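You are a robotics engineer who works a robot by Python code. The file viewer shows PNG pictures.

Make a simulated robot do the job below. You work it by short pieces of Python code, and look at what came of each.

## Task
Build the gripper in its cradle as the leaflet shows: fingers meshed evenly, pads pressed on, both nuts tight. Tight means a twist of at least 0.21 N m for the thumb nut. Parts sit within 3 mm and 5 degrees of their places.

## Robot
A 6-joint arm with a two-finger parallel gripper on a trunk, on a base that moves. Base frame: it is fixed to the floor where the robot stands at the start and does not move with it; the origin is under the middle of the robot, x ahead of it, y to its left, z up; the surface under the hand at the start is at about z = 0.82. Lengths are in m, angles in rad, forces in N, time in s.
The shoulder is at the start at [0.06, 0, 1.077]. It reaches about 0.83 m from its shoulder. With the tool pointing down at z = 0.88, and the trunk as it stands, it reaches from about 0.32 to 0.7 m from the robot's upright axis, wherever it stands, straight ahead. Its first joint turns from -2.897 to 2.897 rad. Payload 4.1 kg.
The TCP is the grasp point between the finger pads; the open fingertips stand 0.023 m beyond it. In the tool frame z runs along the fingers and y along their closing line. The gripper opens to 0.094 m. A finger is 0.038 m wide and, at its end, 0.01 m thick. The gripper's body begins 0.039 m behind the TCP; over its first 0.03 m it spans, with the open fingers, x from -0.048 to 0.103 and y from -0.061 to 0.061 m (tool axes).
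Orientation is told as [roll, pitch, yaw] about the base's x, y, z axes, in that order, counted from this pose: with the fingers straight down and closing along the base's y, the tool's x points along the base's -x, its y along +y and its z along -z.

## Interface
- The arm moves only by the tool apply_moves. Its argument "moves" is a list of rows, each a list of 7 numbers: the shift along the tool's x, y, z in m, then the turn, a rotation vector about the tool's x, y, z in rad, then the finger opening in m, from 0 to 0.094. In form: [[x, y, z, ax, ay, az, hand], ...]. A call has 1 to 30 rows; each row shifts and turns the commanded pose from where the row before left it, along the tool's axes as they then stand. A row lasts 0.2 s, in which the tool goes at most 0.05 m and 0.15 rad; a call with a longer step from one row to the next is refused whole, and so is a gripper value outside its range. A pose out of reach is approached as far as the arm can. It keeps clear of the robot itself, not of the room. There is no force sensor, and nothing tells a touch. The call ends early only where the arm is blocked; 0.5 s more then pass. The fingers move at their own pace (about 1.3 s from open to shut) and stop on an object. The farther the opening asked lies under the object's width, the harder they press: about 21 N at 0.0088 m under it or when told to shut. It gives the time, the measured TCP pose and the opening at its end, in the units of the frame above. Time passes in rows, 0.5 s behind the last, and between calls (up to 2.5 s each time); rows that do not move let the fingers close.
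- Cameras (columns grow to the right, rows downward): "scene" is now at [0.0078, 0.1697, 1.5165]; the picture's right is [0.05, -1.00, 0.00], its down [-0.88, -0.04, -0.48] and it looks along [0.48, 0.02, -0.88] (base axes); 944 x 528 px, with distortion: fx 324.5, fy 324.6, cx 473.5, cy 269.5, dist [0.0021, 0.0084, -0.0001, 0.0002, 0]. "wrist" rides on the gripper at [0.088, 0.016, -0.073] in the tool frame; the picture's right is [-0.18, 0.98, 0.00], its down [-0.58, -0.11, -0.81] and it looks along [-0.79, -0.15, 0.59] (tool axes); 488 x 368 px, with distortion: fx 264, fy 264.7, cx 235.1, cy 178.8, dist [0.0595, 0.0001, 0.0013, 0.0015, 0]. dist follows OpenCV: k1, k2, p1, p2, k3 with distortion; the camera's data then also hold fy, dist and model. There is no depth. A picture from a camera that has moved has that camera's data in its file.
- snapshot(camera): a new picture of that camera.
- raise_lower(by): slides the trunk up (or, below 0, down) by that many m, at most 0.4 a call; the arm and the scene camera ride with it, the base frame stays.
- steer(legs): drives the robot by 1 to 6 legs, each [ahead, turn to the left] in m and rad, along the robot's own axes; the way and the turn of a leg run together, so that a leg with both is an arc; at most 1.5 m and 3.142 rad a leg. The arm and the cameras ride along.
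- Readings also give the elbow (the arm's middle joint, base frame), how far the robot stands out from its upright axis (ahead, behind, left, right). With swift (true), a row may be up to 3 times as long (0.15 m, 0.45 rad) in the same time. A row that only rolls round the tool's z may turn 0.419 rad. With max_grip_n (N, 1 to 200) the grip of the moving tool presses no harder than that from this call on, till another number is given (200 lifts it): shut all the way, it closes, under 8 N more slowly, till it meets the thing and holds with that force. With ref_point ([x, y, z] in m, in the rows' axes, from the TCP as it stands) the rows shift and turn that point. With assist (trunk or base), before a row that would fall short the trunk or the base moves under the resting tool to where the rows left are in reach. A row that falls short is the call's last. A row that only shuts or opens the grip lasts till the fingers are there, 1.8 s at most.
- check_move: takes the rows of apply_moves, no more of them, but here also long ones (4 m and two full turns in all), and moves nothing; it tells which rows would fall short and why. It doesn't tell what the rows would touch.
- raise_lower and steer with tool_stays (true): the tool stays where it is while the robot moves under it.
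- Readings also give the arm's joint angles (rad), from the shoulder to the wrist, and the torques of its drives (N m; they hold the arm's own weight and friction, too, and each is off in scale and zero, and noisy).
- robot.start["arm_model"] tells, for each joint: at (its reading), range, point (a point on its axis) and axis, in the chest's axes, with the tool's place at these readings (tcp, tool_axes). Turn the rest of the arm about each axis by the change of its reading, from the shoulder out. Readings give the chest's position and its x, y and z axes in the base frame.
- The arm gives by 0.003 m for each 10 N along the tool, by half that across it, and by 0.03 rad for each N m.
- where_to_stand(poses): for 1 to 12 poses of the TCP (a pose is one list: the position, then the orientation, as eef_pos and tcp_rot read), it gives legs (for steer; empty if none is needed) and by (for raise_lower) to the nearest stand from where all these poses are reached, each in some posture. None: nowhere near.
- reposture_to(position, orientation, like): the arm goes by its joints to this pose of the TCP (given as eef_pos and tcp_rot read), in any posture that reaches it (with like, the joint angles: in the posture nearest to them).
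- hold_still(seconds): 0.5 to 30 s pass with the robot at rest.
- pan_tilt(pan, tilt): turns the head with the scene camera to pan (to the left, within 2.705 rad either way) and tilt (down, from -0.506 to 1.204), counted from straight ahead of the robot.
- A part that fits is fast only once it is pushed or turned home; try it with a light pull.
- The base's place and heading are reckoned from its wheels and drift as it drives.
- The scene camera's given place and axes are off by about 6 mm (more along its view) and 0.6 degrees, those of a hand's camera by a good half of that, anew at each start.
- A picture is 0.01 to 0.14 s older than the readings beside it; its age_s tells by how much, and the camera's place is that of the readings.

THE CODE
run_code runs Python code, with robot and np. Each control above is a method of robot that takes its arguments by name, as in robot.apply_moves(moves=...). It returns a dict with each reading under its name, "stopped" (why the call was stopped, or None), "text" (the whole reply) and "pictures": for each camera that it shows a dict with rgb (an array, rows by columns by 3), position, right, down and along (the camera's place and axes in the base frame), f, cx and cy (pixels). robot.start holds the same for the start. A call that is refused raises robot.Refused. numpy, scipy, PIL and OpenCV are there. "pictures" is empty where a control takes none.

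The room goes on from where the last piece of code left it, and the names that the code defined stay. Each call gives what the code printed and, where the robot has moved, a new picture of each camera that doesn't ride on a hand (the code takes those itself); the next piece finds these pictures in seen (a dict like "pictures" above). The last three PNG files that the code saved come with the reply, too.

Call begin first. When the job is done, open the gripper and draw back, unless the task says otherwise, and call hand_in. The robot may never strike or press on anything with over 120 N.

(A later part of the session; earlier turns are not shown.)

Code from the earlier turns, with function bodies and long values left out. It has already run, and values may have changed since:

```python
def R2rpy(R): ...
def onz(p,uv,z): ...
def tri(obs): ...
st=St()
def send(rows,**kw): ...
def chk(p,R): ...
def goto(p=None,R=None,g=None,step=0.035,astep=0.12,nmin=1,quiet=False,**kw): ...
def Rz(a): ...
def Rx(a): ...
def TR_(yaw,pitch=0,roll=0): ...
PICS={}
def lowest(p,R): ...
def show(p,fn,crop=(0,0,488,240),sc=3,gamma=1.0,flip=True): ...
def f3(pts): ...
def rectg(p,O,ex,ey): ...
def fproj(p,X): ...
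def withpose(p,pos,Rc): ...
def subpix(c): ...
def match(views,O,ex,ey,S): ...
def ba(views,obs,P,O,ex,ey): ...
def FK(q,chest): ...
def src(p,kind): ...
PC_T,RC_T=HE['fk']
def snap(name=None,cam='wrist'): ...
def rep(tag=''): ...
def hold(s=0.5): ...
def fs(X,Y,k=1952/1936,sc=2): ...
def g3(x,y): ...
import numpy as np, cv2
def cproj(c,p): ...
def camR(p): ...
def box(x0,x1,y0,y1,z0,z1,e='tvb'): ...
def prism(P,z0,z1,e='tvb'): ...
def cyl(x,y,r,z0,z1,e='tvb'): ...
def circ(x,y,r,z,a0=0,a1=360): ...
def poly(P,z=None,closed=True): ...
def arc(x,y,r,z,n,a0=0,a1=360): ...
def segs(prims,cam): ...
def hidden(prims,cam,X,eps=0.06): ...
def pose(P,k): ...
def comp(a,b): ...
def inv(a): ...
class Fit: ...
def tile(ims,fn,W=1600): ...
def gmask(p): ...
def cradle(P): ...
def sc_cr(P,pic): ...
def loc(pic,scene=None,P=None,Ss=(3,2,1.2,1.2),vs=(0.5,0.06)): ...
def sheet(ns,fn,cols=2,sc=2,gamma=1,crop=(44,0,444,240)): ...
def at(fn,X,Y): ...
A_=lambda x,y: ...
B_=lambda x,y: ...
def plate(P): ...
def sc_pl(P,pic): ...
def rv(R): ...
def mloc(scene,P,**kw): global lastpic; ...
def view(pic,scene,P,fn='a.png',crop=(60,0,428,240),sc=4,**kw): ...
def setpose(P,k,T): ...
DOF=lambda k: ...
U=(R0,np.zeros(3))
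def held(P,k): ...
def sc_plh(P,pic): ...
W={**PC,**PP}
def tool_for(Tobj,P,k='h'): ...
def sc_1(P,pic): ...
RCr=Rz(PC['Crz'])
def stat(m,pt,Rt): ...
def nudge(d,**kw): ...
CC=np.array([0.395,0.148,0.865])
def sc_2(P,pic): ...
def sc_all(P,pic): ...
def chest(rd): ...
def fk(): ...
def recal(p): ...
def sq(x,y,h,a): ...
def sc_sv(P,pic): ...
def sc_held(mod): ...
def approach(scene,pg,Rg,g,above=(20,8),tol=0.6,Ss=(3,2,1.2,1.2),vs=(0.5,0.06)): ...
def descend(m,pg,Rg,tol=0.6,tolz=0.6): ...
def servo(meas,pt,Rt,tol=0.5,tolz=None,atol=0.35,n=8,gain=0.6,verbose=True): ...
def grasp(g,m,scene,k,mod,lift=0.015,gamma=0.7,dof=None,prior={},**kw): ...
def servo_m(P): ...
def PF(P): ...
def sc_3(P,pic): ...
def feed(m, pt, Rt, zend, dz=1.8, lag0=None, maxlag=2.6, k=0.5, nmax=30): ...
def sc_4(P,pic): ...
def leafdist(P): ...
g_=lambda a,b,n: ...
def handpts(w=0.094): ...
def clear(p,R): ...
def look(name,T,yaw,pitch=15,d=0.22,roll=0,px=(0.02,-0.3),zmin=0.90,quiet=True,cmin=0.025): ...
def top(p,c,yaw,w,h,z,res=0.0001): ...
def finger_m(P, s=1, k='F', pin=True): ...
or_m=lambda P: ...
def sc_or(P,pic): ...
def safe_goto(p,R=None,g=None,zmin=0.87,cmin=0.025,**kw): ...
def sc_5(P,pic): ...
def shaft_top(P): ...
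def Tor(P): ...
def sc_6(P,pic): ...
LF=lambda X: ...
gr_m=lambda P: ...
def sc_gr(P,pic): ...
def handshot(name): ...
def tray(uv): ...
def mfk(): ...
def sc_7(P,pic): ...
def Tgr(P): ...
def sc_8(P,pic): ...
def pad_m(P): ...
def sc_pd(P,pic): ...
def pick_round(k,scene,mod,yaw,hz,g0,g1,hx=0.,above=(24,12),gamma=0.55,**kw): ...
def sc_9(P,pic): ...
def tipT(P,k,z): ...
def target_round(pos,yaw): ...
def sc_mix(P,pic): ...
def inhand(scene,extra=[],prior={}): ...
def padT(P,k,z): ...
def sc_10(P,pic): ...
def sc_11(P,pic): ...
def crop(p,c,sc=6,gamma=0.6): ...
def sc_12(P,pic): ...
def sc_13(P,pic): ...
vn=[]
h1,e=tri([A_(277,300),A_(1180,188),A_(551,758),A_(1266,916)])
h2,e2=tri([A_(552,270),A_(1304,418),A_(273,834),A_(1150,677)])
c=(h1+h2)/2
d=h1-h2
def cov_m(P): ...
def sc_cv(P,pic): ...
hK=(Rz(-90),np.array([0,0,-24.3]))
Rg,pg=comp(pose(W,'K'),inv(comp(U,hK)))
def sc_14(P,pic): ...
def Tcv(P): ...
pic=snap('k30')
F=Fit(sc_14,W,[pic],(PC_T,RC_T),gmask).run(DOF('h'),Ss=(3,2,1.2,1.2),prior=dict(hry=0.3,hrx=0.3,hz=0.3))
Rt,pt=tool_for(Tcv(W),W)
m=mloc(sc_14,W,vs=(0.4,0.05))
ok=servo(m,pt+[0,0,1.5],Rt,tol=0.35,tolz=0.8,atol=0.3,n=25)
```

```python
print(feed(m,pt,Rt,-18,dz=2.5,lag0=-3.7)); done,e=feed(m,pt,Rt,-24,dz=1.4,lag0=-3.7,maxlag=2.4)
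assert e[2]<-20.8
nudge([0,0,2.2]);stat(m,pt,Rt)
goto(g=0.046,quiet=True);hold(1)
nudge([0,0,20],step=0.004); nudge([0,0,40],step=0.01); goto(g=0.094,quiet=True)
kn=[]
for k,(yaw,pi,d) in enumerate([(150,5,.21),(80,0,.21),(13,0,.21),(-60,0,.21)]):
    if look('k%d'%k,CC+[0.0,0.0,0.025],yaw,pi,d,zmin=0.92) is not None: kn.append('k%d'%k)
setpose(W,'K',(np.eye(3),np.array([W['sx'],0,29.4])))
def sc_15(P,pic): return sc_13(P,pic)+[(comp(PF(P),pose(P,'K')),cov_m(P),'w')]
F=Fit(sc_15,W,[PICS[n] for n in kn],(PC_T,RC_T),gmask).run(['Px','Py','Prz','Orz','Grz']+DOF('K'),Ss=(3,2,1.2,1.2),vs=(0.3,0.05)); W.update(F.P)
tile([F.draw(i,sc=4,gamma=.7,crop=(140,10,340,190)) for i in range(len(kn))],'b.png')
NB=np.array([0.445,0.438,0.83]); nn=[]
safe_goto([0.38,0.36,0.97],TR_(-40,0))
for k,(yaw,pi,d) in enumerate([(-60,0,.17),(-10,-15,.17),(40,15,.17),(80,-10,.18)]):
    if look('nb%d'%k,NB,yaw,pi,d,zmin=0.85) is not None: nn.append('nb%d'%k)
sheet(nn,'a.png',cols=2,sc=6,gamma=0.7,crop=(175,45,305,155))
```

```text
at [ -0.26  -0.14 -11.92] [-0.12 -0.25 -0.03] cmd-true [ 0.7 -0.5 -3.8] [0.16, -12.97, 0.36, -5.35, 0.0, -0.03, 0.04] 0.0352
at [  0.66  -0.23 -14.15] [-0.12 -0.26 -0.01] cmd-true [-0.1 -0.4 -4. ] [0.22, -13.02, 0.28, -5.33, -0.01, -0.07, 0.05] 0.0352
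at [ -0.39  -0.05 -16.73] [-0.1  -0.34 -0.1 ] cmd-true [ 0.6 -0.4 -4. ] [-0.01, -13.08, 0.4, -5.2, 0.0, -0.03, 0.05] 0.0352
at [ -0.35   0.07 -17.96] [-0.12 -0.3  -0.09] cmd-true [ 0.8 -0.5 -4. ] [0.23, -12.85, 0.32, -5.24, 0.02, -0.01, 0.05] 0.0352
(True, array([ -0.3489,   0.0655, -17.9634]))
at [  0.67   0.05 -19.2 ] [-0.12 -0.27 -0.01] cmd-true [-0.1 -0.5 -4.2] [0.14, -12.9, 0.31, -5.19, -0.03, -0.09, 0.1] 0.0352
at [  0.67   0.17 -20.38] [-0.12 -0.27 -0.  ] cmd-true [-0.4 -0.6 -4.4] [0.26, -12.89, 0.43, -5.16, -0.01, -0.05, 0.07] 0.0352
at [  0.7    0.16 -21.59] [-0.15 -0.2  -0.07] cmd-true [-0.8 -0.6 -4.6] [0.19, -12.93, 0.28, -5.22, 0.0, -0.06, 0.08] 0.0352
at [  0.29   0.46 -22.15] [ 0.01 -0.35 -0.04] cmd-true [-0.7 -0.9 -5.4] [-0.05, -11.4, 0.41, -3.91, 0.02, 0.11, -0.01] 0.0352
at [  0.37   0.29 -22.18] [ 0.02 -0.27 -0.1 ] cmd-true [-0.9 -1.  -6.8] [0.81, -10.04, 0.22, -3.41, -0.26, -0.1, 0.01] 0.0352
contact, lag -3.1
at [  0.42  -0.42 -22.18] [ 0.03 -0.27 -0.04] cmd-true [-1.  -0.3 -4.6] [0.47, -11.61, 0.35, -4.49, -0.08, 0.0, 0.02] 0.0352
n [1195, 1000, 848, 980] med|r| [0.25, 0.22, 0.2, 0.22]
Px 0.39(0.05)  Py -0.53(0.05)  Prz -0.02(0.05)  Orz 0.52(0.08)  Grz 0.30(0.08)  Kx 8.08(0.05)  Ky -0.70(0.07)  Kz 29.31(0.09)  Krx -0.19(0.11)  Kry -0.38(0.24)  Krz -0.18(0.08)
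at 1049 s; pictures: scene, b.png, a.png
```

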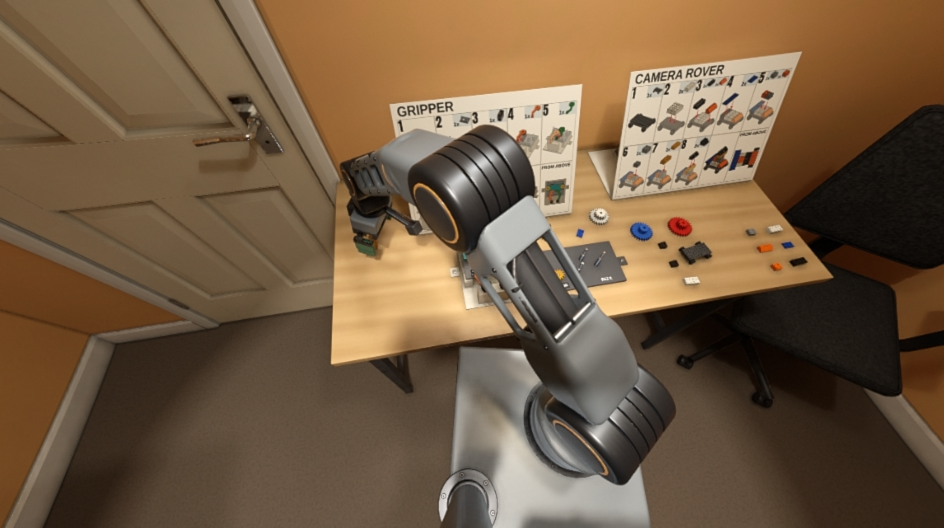

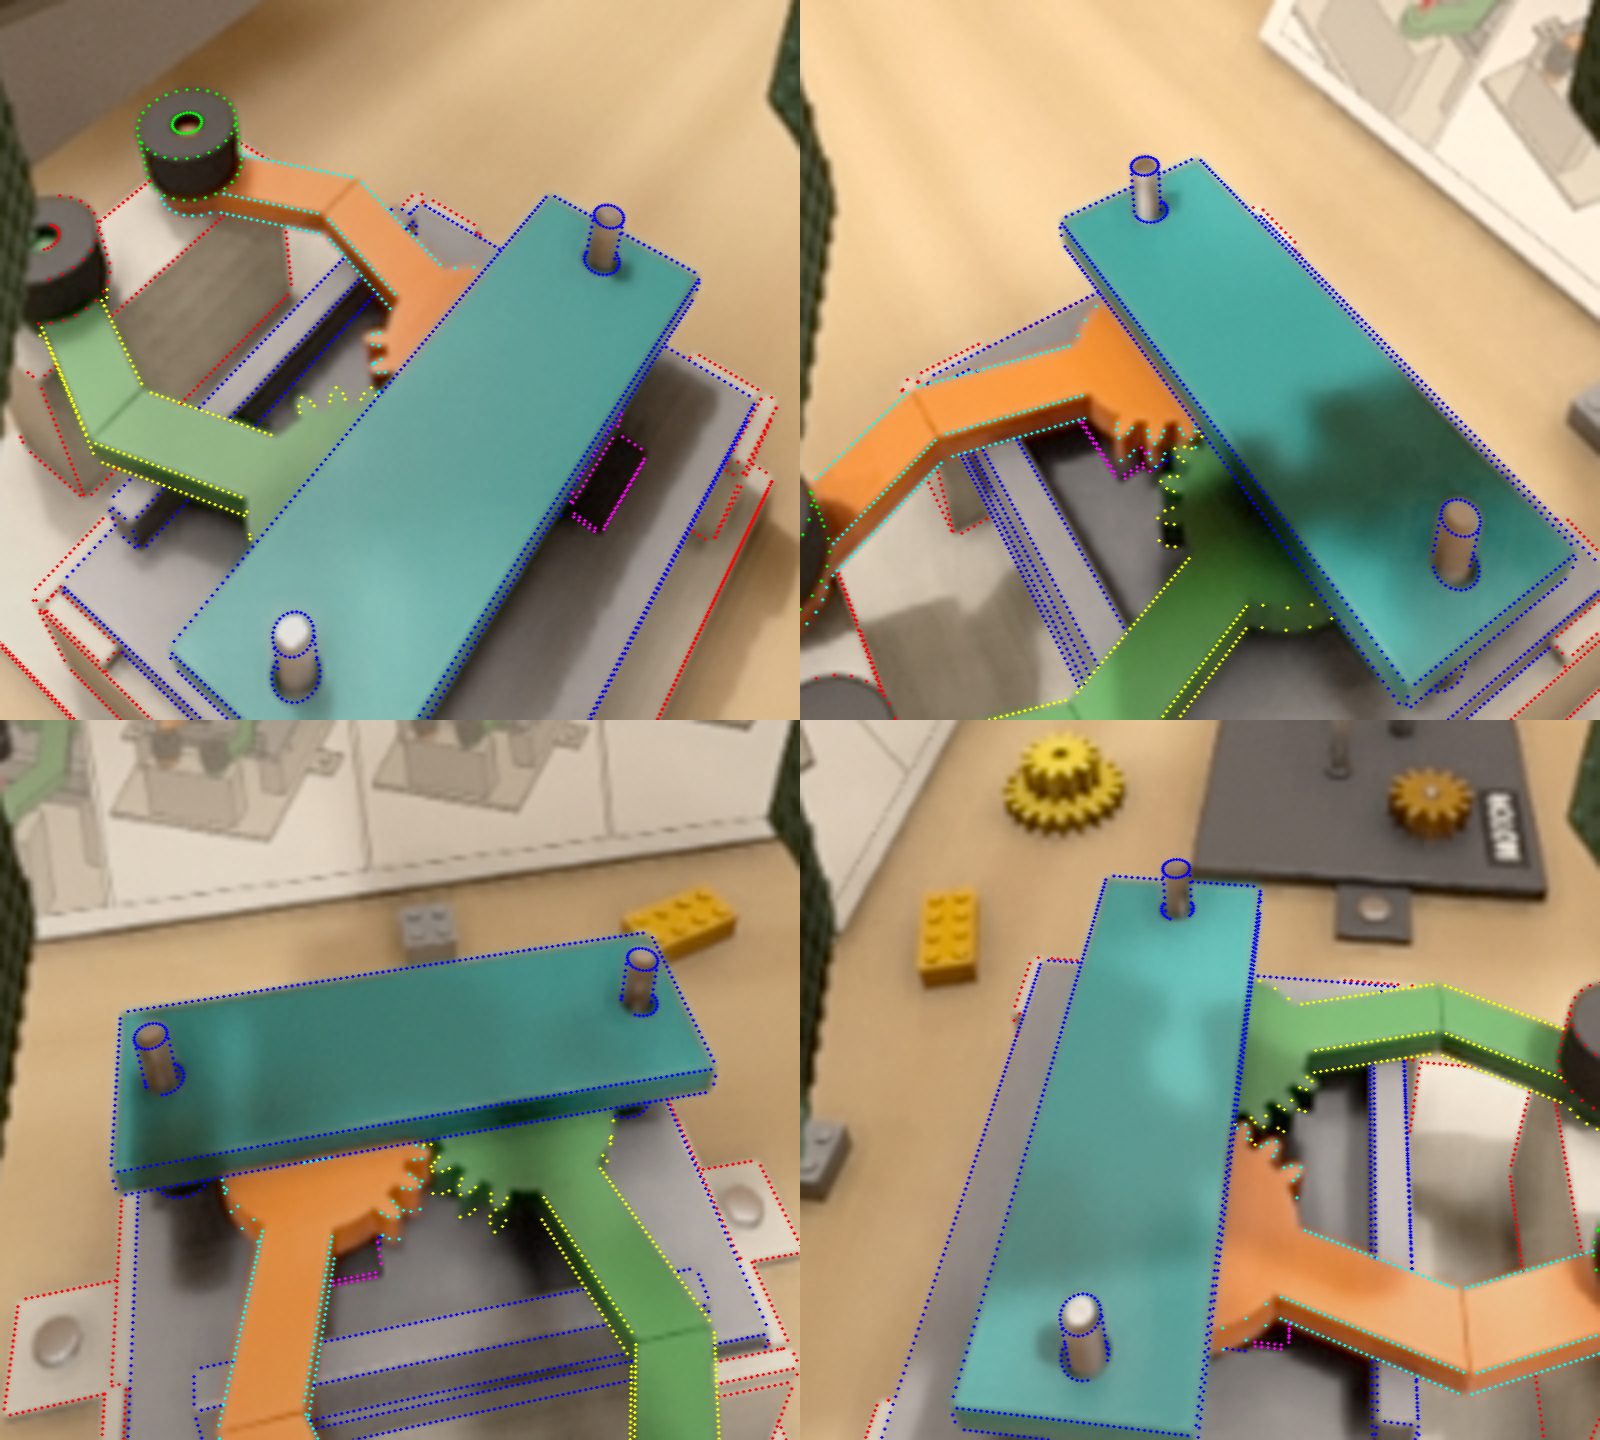

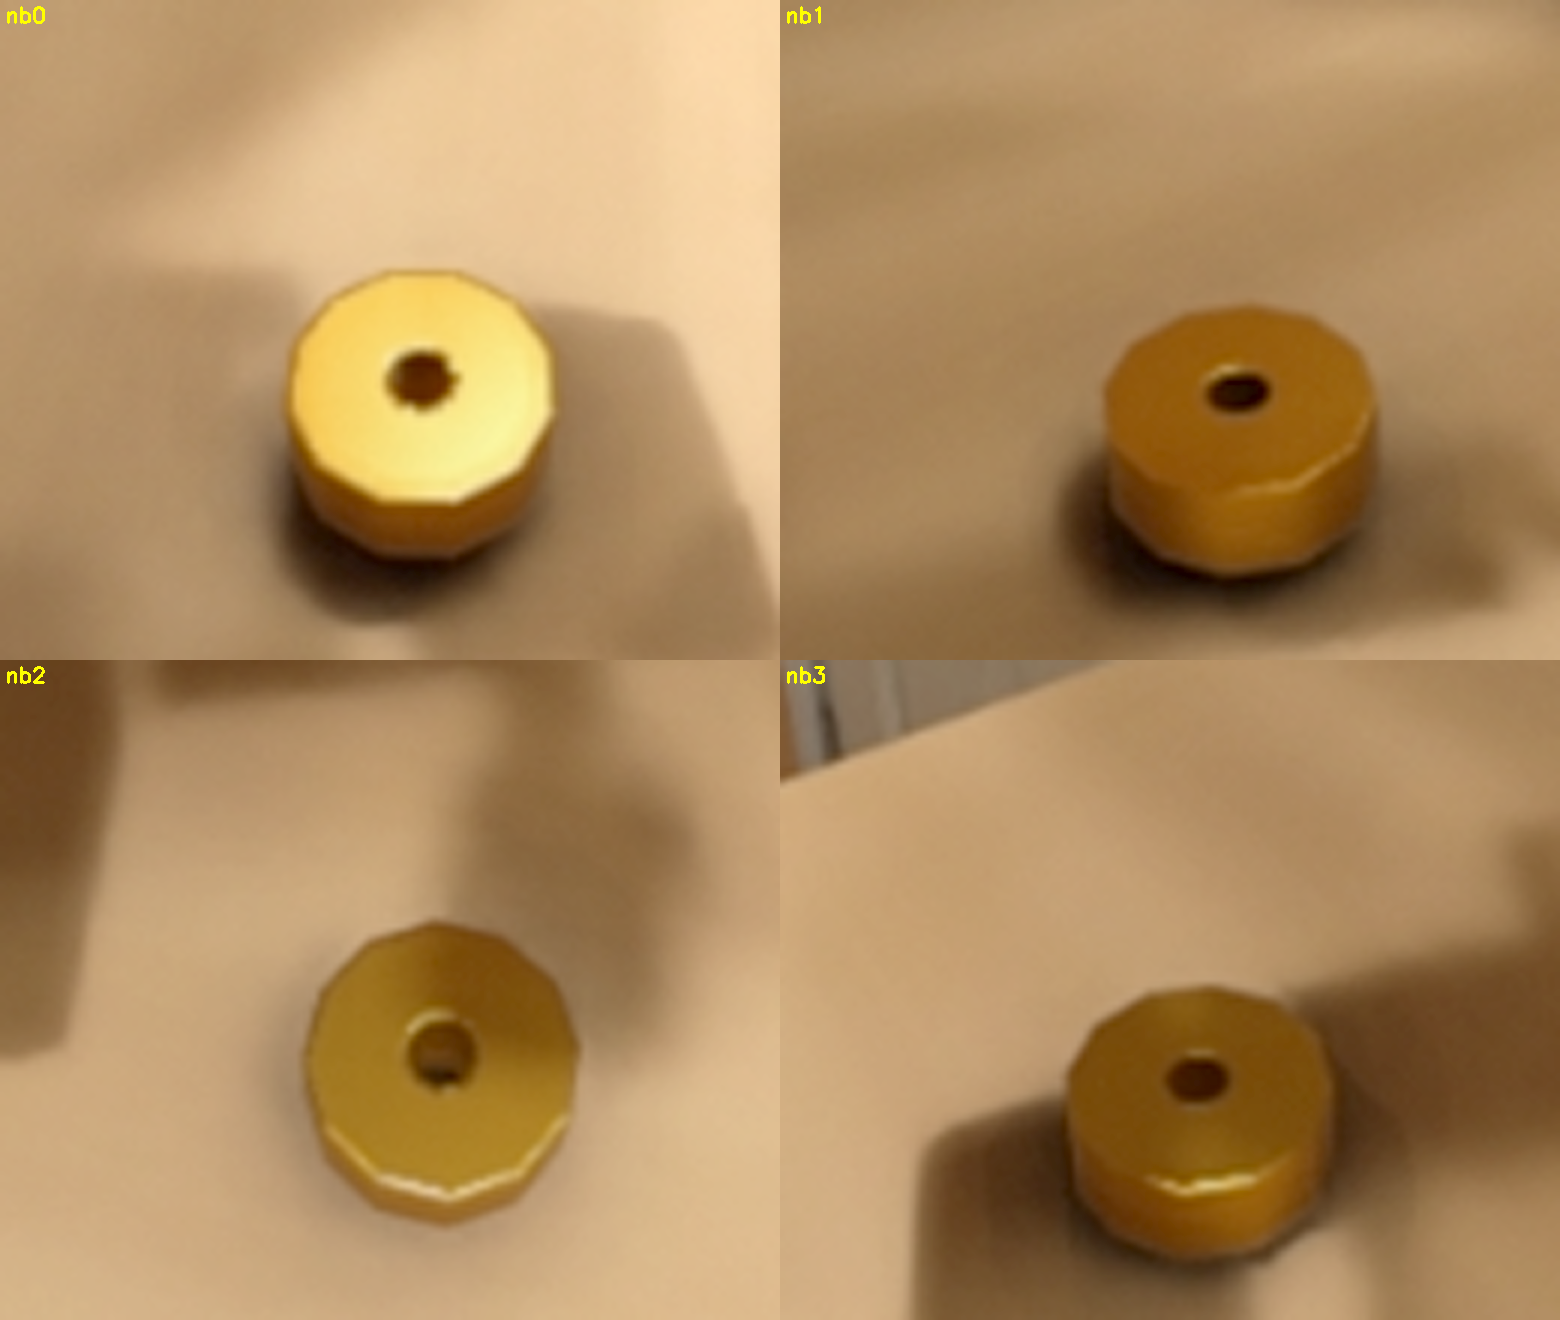

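```python
X,e=tri([A_(422,379),A_(1239,391),A_(441,1054),A_(1197,1079)]); print(X,np.abs(e).max())
v=onz(*A_(437,920),X[2]); a0=np.degrees(np.arctan2(v[1]-X[1],v[0]-X[0])); print(np.linalg.norm(v-X),a0)
def gon(a): 
    R=a/np.cos(np.pi/12); return [(R*np.cos(np.radians(15+30*k)),R*np.sin(np.radians(15+30*k))) for k in range(12)]
# nut frame: origin on the table-side face, flats normal to x and y
def nut_m(P): return [prism(gon(P['Na']),P['N0'],P['N1'],'tb'),circ(0,0,P['Nr'],P['N1']),cyl(0,0,7,0,P['N0'],'')]
W.update(Nx=X[0]*1e3,Ny=X[1]*1e3,Nz=819.4,Nrz=(a0-15)%30,Na=13.1,N1=X[2]*1e3-819.4,N0=X[2]*1e3-819.4-8,Nr=3.1)
def sc_nt(P,pic): return [(pose(P,'N'),nut_m(P),'w')]
F=Fit(sc_nt,W,[PICS[n] for n in nn],(PC_T,RC_T),gmask).run(['Nx','Ny','Nrz','Na','N0','N1','Nr'],Ss=(3,2,1.5,1.2,1.2),vs=(0.3,0.05)); W.update(F.P)
tile([F.draw(i,sc=8,gamma=.7) for i in range(4)],'a.png')
```

```text
[0.4454 0.4355 0.8327] 0.6
0.01407534927669009 31.19540367561084
n [83, 78, 89, 74] med|r| [0.3, 0.16, 0.15, 0.09]
Nx 445.68(0.21)  Ny 435.53(0.18)  Nrz 17.40(1.43)  Na 13.57(0.06)  N0 3.94(0.34)  N1 13.01(0.31)  Nr 3.21(0.10)
at 1049 s; pictures: a.png
```

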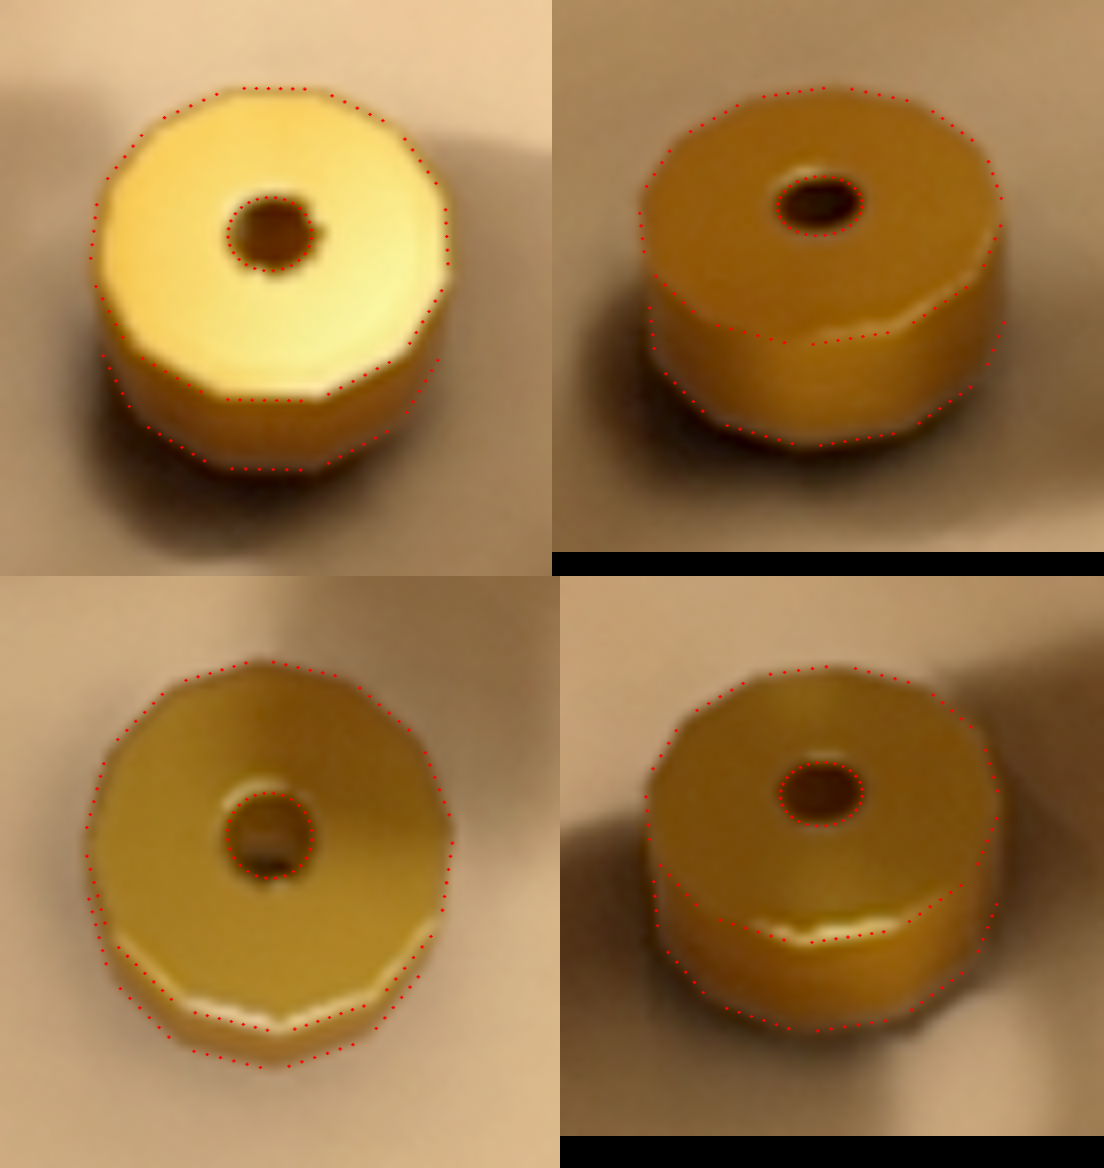

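```python
safe_goto([0.42,0.43,0.92],TR_(30,0),zmin=0.85)
def approach(scene,pg,Rg,g,above=(20,8),tol=0.6,Ss=(3,2,1.2,1.2),vs=(0.5,0.06)):
    m=mloc(scene,W,Ss=Ss,vs=vs)
    goto((pg+[0,0,above[0]])*1e-3,Rg,g=g,step=0.02,quiet=True);hold(1)
    for a in above:
        goto(st.p+(pg+[0,0,a]-m()[1])*1e-3,step=0.005,quiet=True);hold(.5)
        servo(m,pg+[0,0,a],Rg,tol=tol*1.3,tolz=1.2,atol=0.45,n=5)
    return m
m=pick_round('N',sc_nt,nut_m,W['Nrz'],-26.5,0.042,0.0)
Rg=TR_(W['Nrz']); pg=pose(W,'N')[1]+[0,0,26.5]
servo(m,pg,Rg,tol=0.4,tolz=0.8,atol=0.45,n=10)
grasp(0.005,m,sc_nt,'N',nut_m,dof=['hx','hy','hz','hry'],prior=dict(hry=0.7,hz=0.25),gamma=0.7)
```

```text
servo 0 err [ 0.22  0.85 -0.41] [-0.35  0.18  0.28] cmd-true [-0.6 -1.2 -7.4]
 servo 0 err [0.08 0.27 0.29] [-0.35  0.18  0.28] cmd-true [-0.5 -0.9 -7.1]
 servo 2 err [-0.37  0.18  0.15] [ 0.12  0.19 -0.13] cmd-true [-1.5 -0.1 -7. ]
 servo 5 err [-0.29 -0.05  0.09] [ 0.04  0.26 -0.13] cmd-true [-1.5 -0.1 -6.8]
gripped fk [0.4453 0.4359 0.8469] err [0.8 0.4 7.8] rot [ 0.43 -0.2  -0.13] w 0.0262 q [-0.848, 1.061, 0.0, 1.155, -0.005, 0.925, 0.543] tq [0.12, -20.69, 0.36, -6.54, 0.02, -0.03, 0.08]
before [np.float64(-0.42), np.float64(0.1), np.float64(-26.37), np.float64(0.12), np.float64(0.24), np.float64(-0.13)]
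n [79] med|r| [0.14]
hx -1.37(0.25)  hy 0.22(0.12)  hz -26.48(0.23)  hry 0.59(0.43)
at 1069 s; pictures: scene, a.png
```

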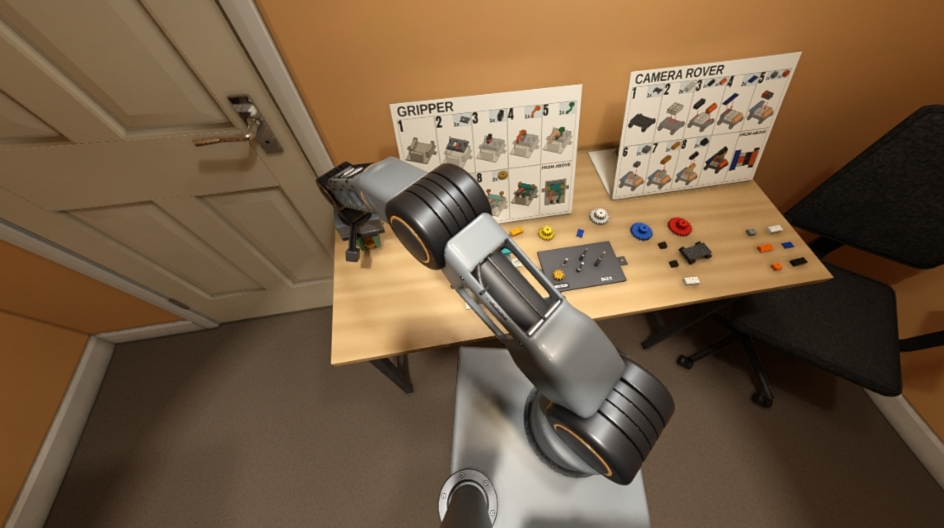

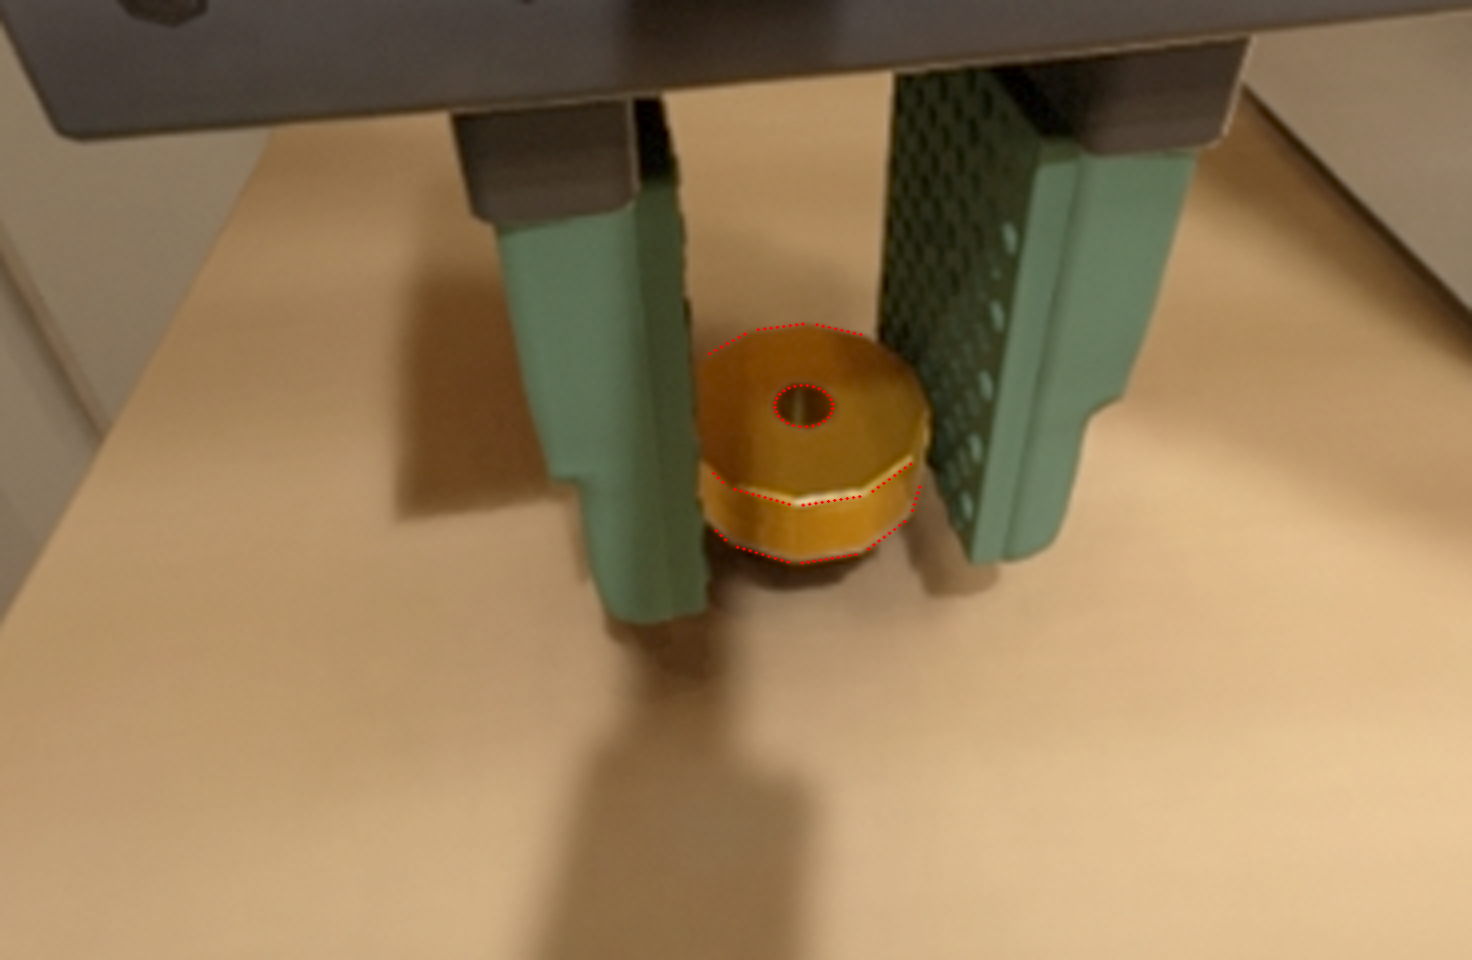

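```python
print(lastpic['fp'],lastpic['d'],lastpic['q'])
F=Fit(sc_held(nut_m),W,[PICS['Nheld']],(PC_T,RC_T),gmask).run(['hx','hy','hz','hry','hrz'],pv=False,Ss=(2,1.2,1.2),prior=dict(hry=1.0,hz=3))
goto(st.p+[-0.01,-0.01,0.05],step=0.012,quiet=True);hold(1)
def resync():
    p,R=fk(); print('resync',np.round((p-st.p)*1e3,1),np.round(rv(R@st.R.T),2)); st.p=p; st.R=R
resync()
pics=[]
for k,(p_,yaw) in enumerate([((0.37,0.33,0.95),60),((0.37,0.30,0.98),120),((0.38,0.24,0.985),180)]):
    safe_goto(p_,TR_(yaw,0),zmin=0.86); hold(1); pics.append(snap()); rep()
F=Fit(sc_held(nut_m),W,pics+[PICS['Nheld']],(PC_T,RC_T),gmask).run(['hx','hy','hz','hry','hrz'],pv=False,Ss=(2,1.2,1.2),prior=dict(hry=1.0,hz=3))
tile([F.draw(i,sc=8,gamma=.7) for i in range(4)],'a.png')
```

```text
[0.4464 0.4354 0.8469] [-0.4055  0.1659 -1.0902 -0.0022  0.0105 -0.0004] [-0.846, 1.061, 0.0, 1.155, -0.005, 0.923, 0.543]
n [78] med|r| [0.11]
hx -0.86(0.53)  hy 0.07(0.16)  hz -27.12(0.54)  hry 0.56(0.51)  hrz -0.03(1.89)
resync [-0.3  1.1  6. ] [ 0.46 -0.24 -0.09]
 fk [0.3728 0.3307 0.9489] err [ 2.8  0.7 -1.1] rot [ 0.11  0.06 -0.3 ] w 0.0259 q [-0.812, 0.513, 0.0, 1.815, 0.003, 0.813, -0.232] tq [0.02, -15.17, 0.23, -6.21, 0.03, -0.03, 0.07]
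 fk [0.3713 0.2988 0.981 ] err [ 1.3 -1.2  1. ] rot [ 0.06  0.25 -0.09] w 0.0259 q [-0.763, 0.393, 0.0, 1.892, 0.005, 0.859, -1.333] tq [0.12, -13.9, 0.46, -6.36, 0.02, -0.04, 0.08]
 fk [0.3798 0.2386 0.9857] err [-0.2 -1.4  0.7] rot [-0.08 -0.04 -0.3 ] w 0.0259 q [-0.641, 0.298, 0.0, 2.018, -0.002, 0.826, -2.494] tq [0.29, -12.41, 0.42, -6.24, 0.0, -0.07, 0.05]
n [79, 79, 80, 79] med|r| [0.2, 0.16, 0.15, 0.26]
hx 0.27(0.34)  hy -0.17(0.09)  hz -28.12(0.32)  hry 0.19(0.34)  hrz 0.11(1.19)
at 1082 s; pictures: scene, a.png
```

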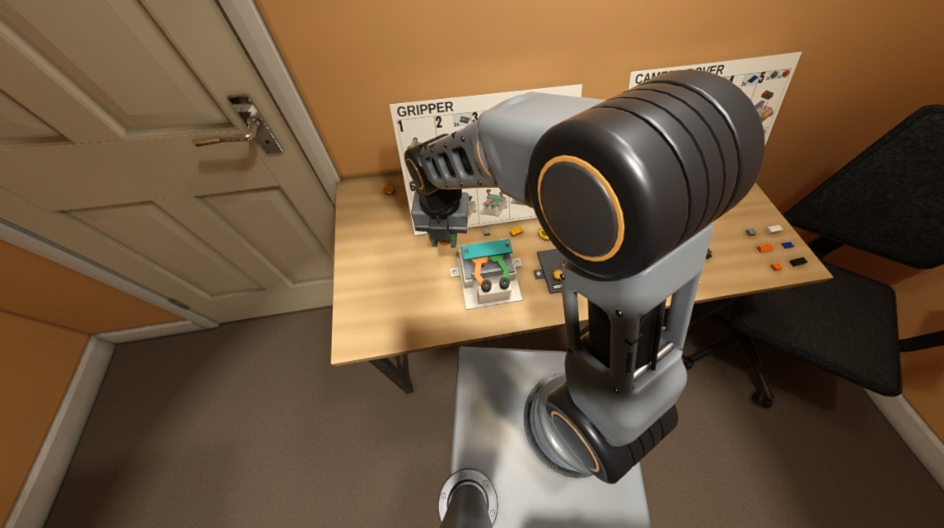

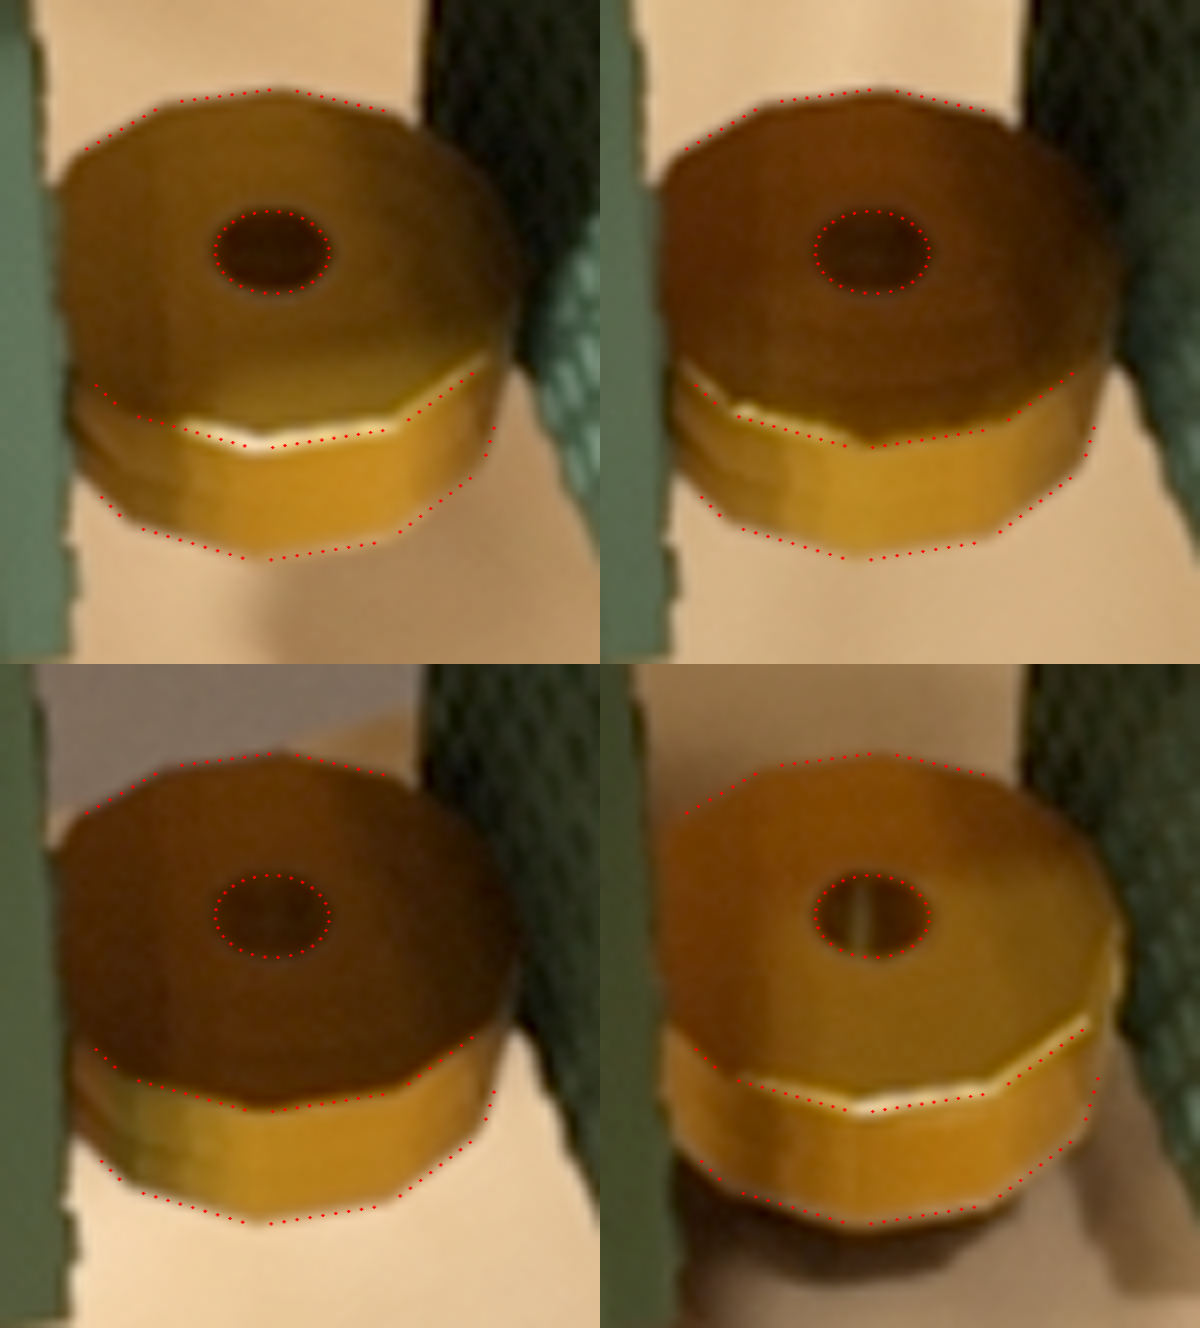

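```python
W.update(hx=-0.3,hy=0.,hz=-27.55,hrx=0.,hry=0.2,hrz=0.)
def sc_16(P,pic): return sc_15(P,pic)+[(held(P,'h'),nut_m(P),'t')]
def stud(P,s,z): T=PF(P); return T[0]@np.array([P['sx'],s*P['sy'],z])+T[1]
side=1
Rt,pt=target_round(stud(W,side,50.3),185); print(pt,chk(pt*1e-3,Rt))
safe_goto([pt[0]*1e-3,pt[1]*1e-3,0.98],Rt)
goto(pt*1e-3+[0,0,0.02],Rt,step=0.01,quiet=True);hold(1)
m=mloc(sc_16,W,vs=(0.4,0.05))
servo(m,pt+[0,0,18],Rt,tol=0.7,tolz=1.5,atol=0.35,n=5)
view(lastpic,sc_16,W,gamma=0.7,fn='b.png')
for a in (11,5):
    nudge([0,0,-6.5],step=0.004); servo(m,pt+[0,0,a],Rt,tol=0.7,tolz=1.5,atol=0.35,n=5)
ok=servo(m,pt+[0,0,1.3],Rt,tol=0.3,tolz=0.8,atol=0.4,n=25)
stat(m,pt,Rt)
if ok: print(feed(m,pt,Rt,-14,dz=1.2,maxlag=1.8))
view(lastpic,sc_16,W,gamma=0.7)
```

```text
[397.7862 196.6957 934.3195] every row is in reach
 servo 5 err [0.51 0.55 0.41] [-0.02  0.2  -0.18] cmd-true [-0.2  0.7 -1.1]
 servo 1 err [ 0.46 -0.46 -0.11] [-0.02  0.22  0.29] cmd-true [-0.   0.4 -1.1]
 servo 2 err [ 0.28 -0.44 -0.71] [-0.02  0.23 -0.18] cmd-true [-0.4  0.6 -2.2]
 servo 8 err [ 0.21 -0.21  0.48] [ 0.02  0.24 -0.28] cmd-true [-0.1  0.9 -1.3]
at [-0.17  0.24  0.81] [-0.07 -0.23  0.28] cmd-true [ 0.2  0.9 -1.3] [0.01, -12.92, 0.23, -5.64, -0.01, -0.06, 0.04] 0.0259
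at [ 0.79  0.1  -0.14] [-0.04 -0.25  0.18] cmd-true [-0.8  0.9 -1.5] [0.28, -12.94, 0.19, -5.71, -0.03, -0.17, 0.06] 0.0259
at [-0.5  -0.47 -1.48] [-0.06 -0.22  0.28] cmd-true [ 0.1  1.5 -1.4] [0.3, -12.83, 0.27, -5.75, -0.03, -0.07, 0.07] 0.0259
at [-0.44 -0.47 -2.74] [-0.04 -0.22  0.2 ] cmd-true [ 0.3  1.7 -1.3] [0.22, -13.23, 0.37, -5.55, 0.02, -0.05, 0.06] 0.0259
at [ 0.19 -0.32 -4.28] [-0.01 -0.05  0.18] cmd-true [-0.1  1.8 -1. ] [0.6, -13.42, 0.32, -6.01, -0.16, -0.23, 0.07] 0.0259
at [ 0.14 -0.26 -4.39] [-0.06 -0.12  0.17] cmd-true [-0.1  1.9 -2.1] [0.39, -12.98, 0.37, -5.62, -0.02, -0.14, 0.06] 0.0259
at [ 0.42 -0.28 -5.73] [ 0.02 -0.14  0.22] cmd-true [-0.4  2.1 -2. ] [-0.3, -13.48, 0.38, -5.38, -0.05, -0.14, 0.06] 0.0257
at [ 0.69 -0.31 -7.17] [-0.02 -0.09  0.21] cmd-true [-0.8  2.2 -1.7] [0.59, -13.46, 0.29, -6.43, -0.16, -0.52, 0.08] 0.0255
at [ 0.33 -0.09 -8.32] [-0.07 -0.2   0.26] cmd-true [-0.8  2.2 -1.8] [0.51, -13.2, 0.49, -6.01, -0.06, -0.22, 0.02] 0.0255
at [ 0.5   0.32 -8.35] [ 0.   -0.28  0.24] cmd-true [-1.1  1.8 -2.9] [-0.05, -13.31, 0.41, -5.64, 0.02, -0.14, 0.07] 0.0255
at [  0.06  -0.01 -10.33] [ 0.02 -0.19  0.23] cmd-true [-1.   1.9 -2.2] [0.26, -13.01, 0.28, -5.86, 0.01, -0.17, 0.07] 0.0255
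at [  0.06   0.02 -10.27] [-0.   -0.28  0.23] cmd-true [-1.   1.9 -3.4] [0.14, -12.03, 0.35, -5.26, -0.02, -0.17, 0.06] 0.0255
contact, lag -2.1
(False, array([  0.0598,   0.0214, -10.2718]))
at 1113 s; pictures: scene, b.png, a.png
```

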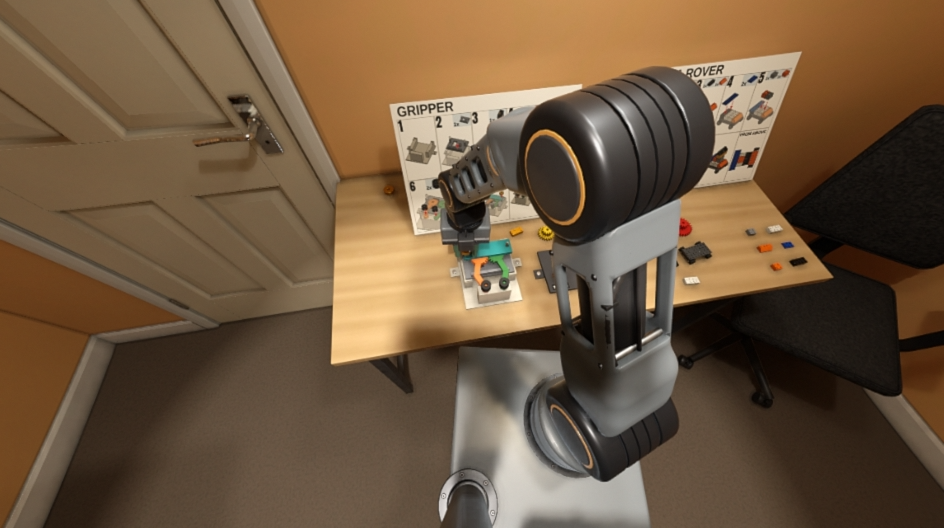

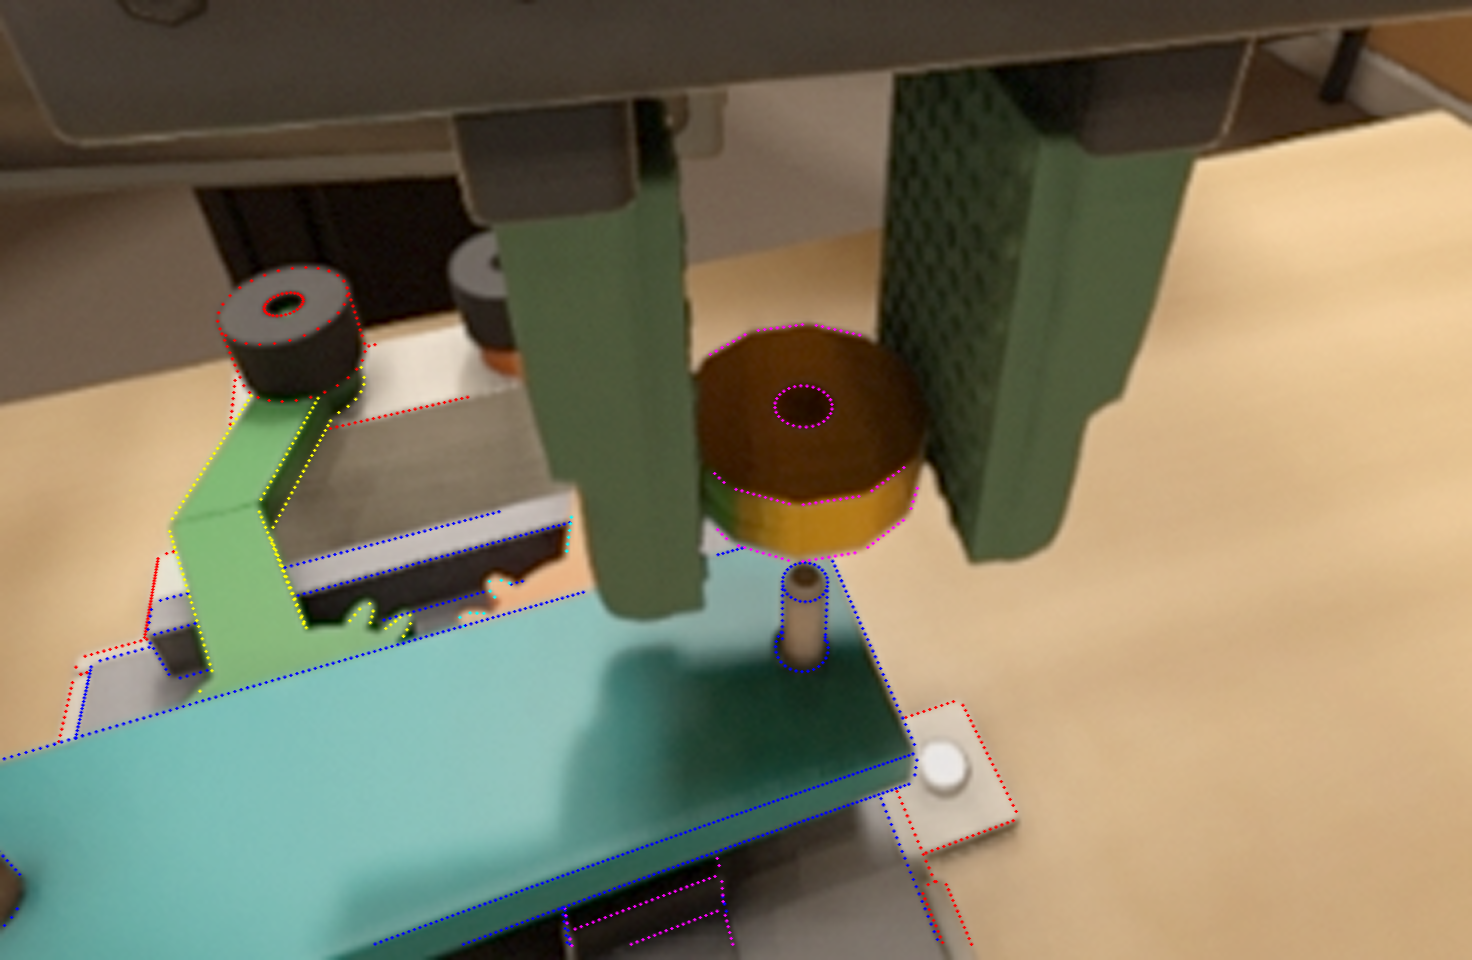

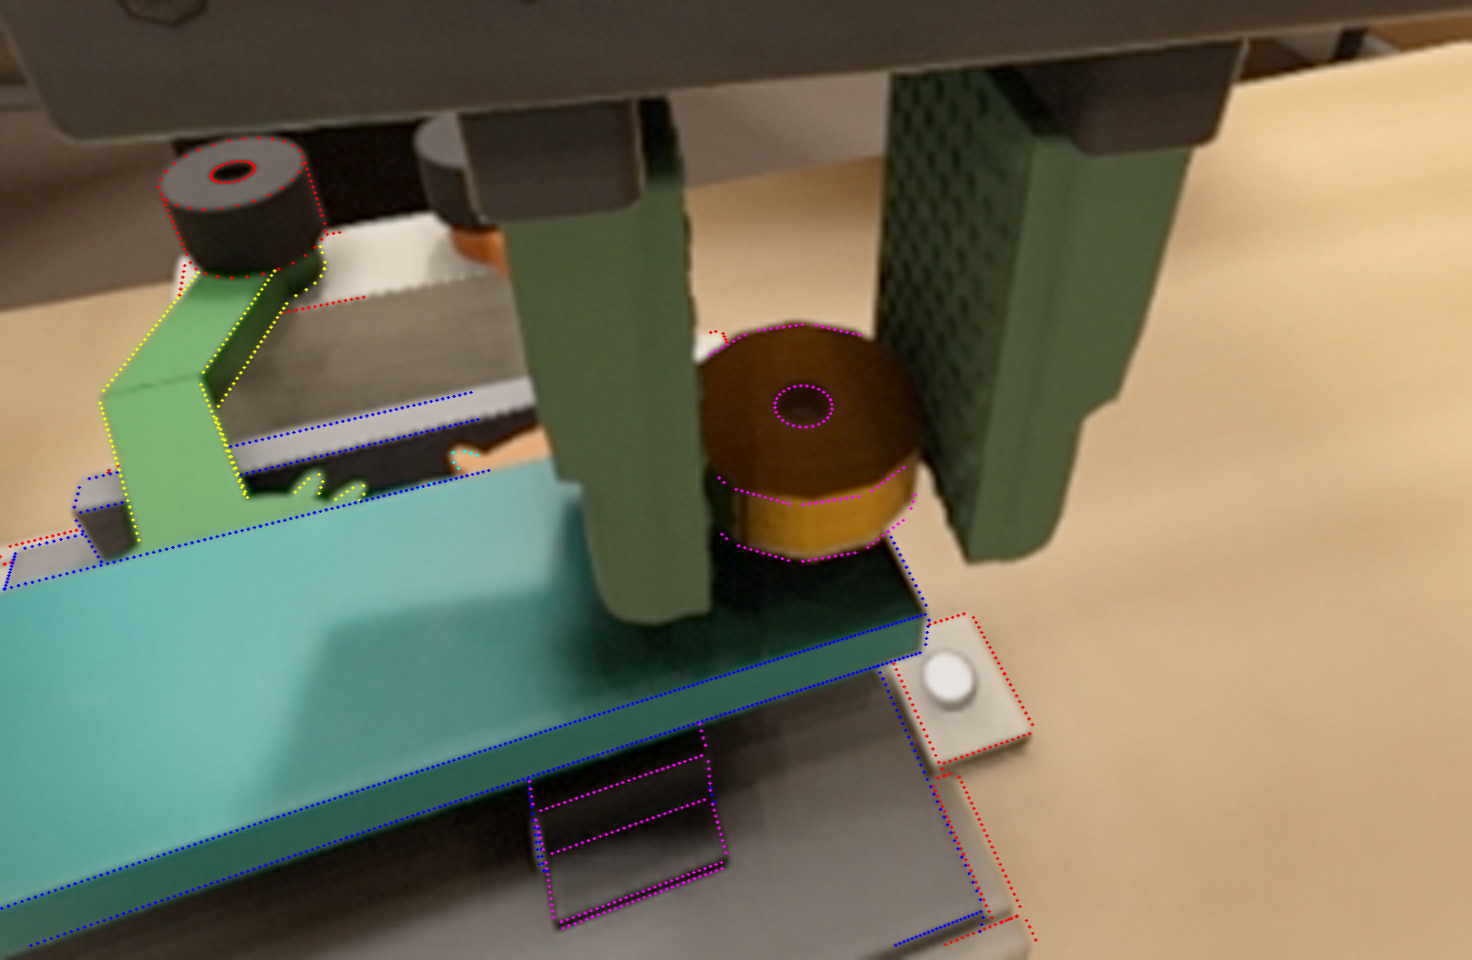

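```python
def yaw_now(): return np.degrees(R2rpy(st.R)[2])
def turn(deg,dz=0.,rate=0.12,**kw):
    # deg>0: clockwise seen from above; dz in mm, up positive
    n=max(1,int(np.ceil(abs(np.radians(deg))/rate)))
    return send([[0,0,-dz*1e-3/n,0,0,float(np.radians(deg)/n),st.g]]*n,**kw)
def nstat(tag=''):
    R,p=m(); c=p+R@held(W,'h')[1]; e=RCr.T@(c-stud(W,side,W['Kz']+W['Kt'])); q=st.last['joint angles'];t=st.last['joint torques']
    lag=(st.p*1e3-p); ye=rv(R@st.R.T)[2]
    print(tag,'q7 %.3f t7 %.2f t2 %.1f'%(q[6],t[6],t[1]),'nut',np.round(e,2),'cmd-true',np.round(RCr.T@lag,1),'yawlag %.2f'%ye,'w',st.last['gripper_width']); return e,t[6],lag
nstat()
for i in range(6):
    turn(15,dz=-0.04); hold(.5); e,t,lag=nstat(i)
    if abs(t-0.06)>0.15: break
view(lastpic,sc_16,W,gamma=0.7)
```

```text
q7 -2.705 t7 0.06 t2 -12.0 nut [0.22 0.03 3.59] cmd-true [-1.   1.9 -3.4] yawlag -0.02 w 0.0255
0 q7 -2.440 t7 0.10 t2 -11.7 nut [0.09 0.13 3.68] cmd-true [-0.9  1.8 -3.6] yawlag -0.47 w 0.0255
1 q7 -2.187 t7 0.11 t2 -11.5 nut [-0.05  0.11  3.6 ] cmd-true [-0.8  1.7 -3.5] yawlag 0.14 w 0.0255
2 q7 -1.923 t7 0.09 t2 -10.9 nut [-0.69  0.31  2.76] cmd-true [-0.4  1.5 -2.7] yawlag -0.27 w 0.0255
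3 q7 -1.651 t7 0.09 t2 -10.7 nut [-0.06  0.28  3.1 ] cmd-true [-1.   1.4 -3.1] yawlag -0.31 w 0.0255
4 q7 -1.400 t7 0.09 t2 -11.8 nut [-0.07  0.14  3.29] cmd-true [-1.   1.6 -3.3] yawlag -0.26 w 0.0255
5 q7 -1.134 t7 0.07 t2 -12.1 nut [-0.15  0.34  3.19] cmd-true [-1.   1.4 -3.3] yawlag -0.09 w 0.0255
at 1122 s; pictures: scene, a.png
```

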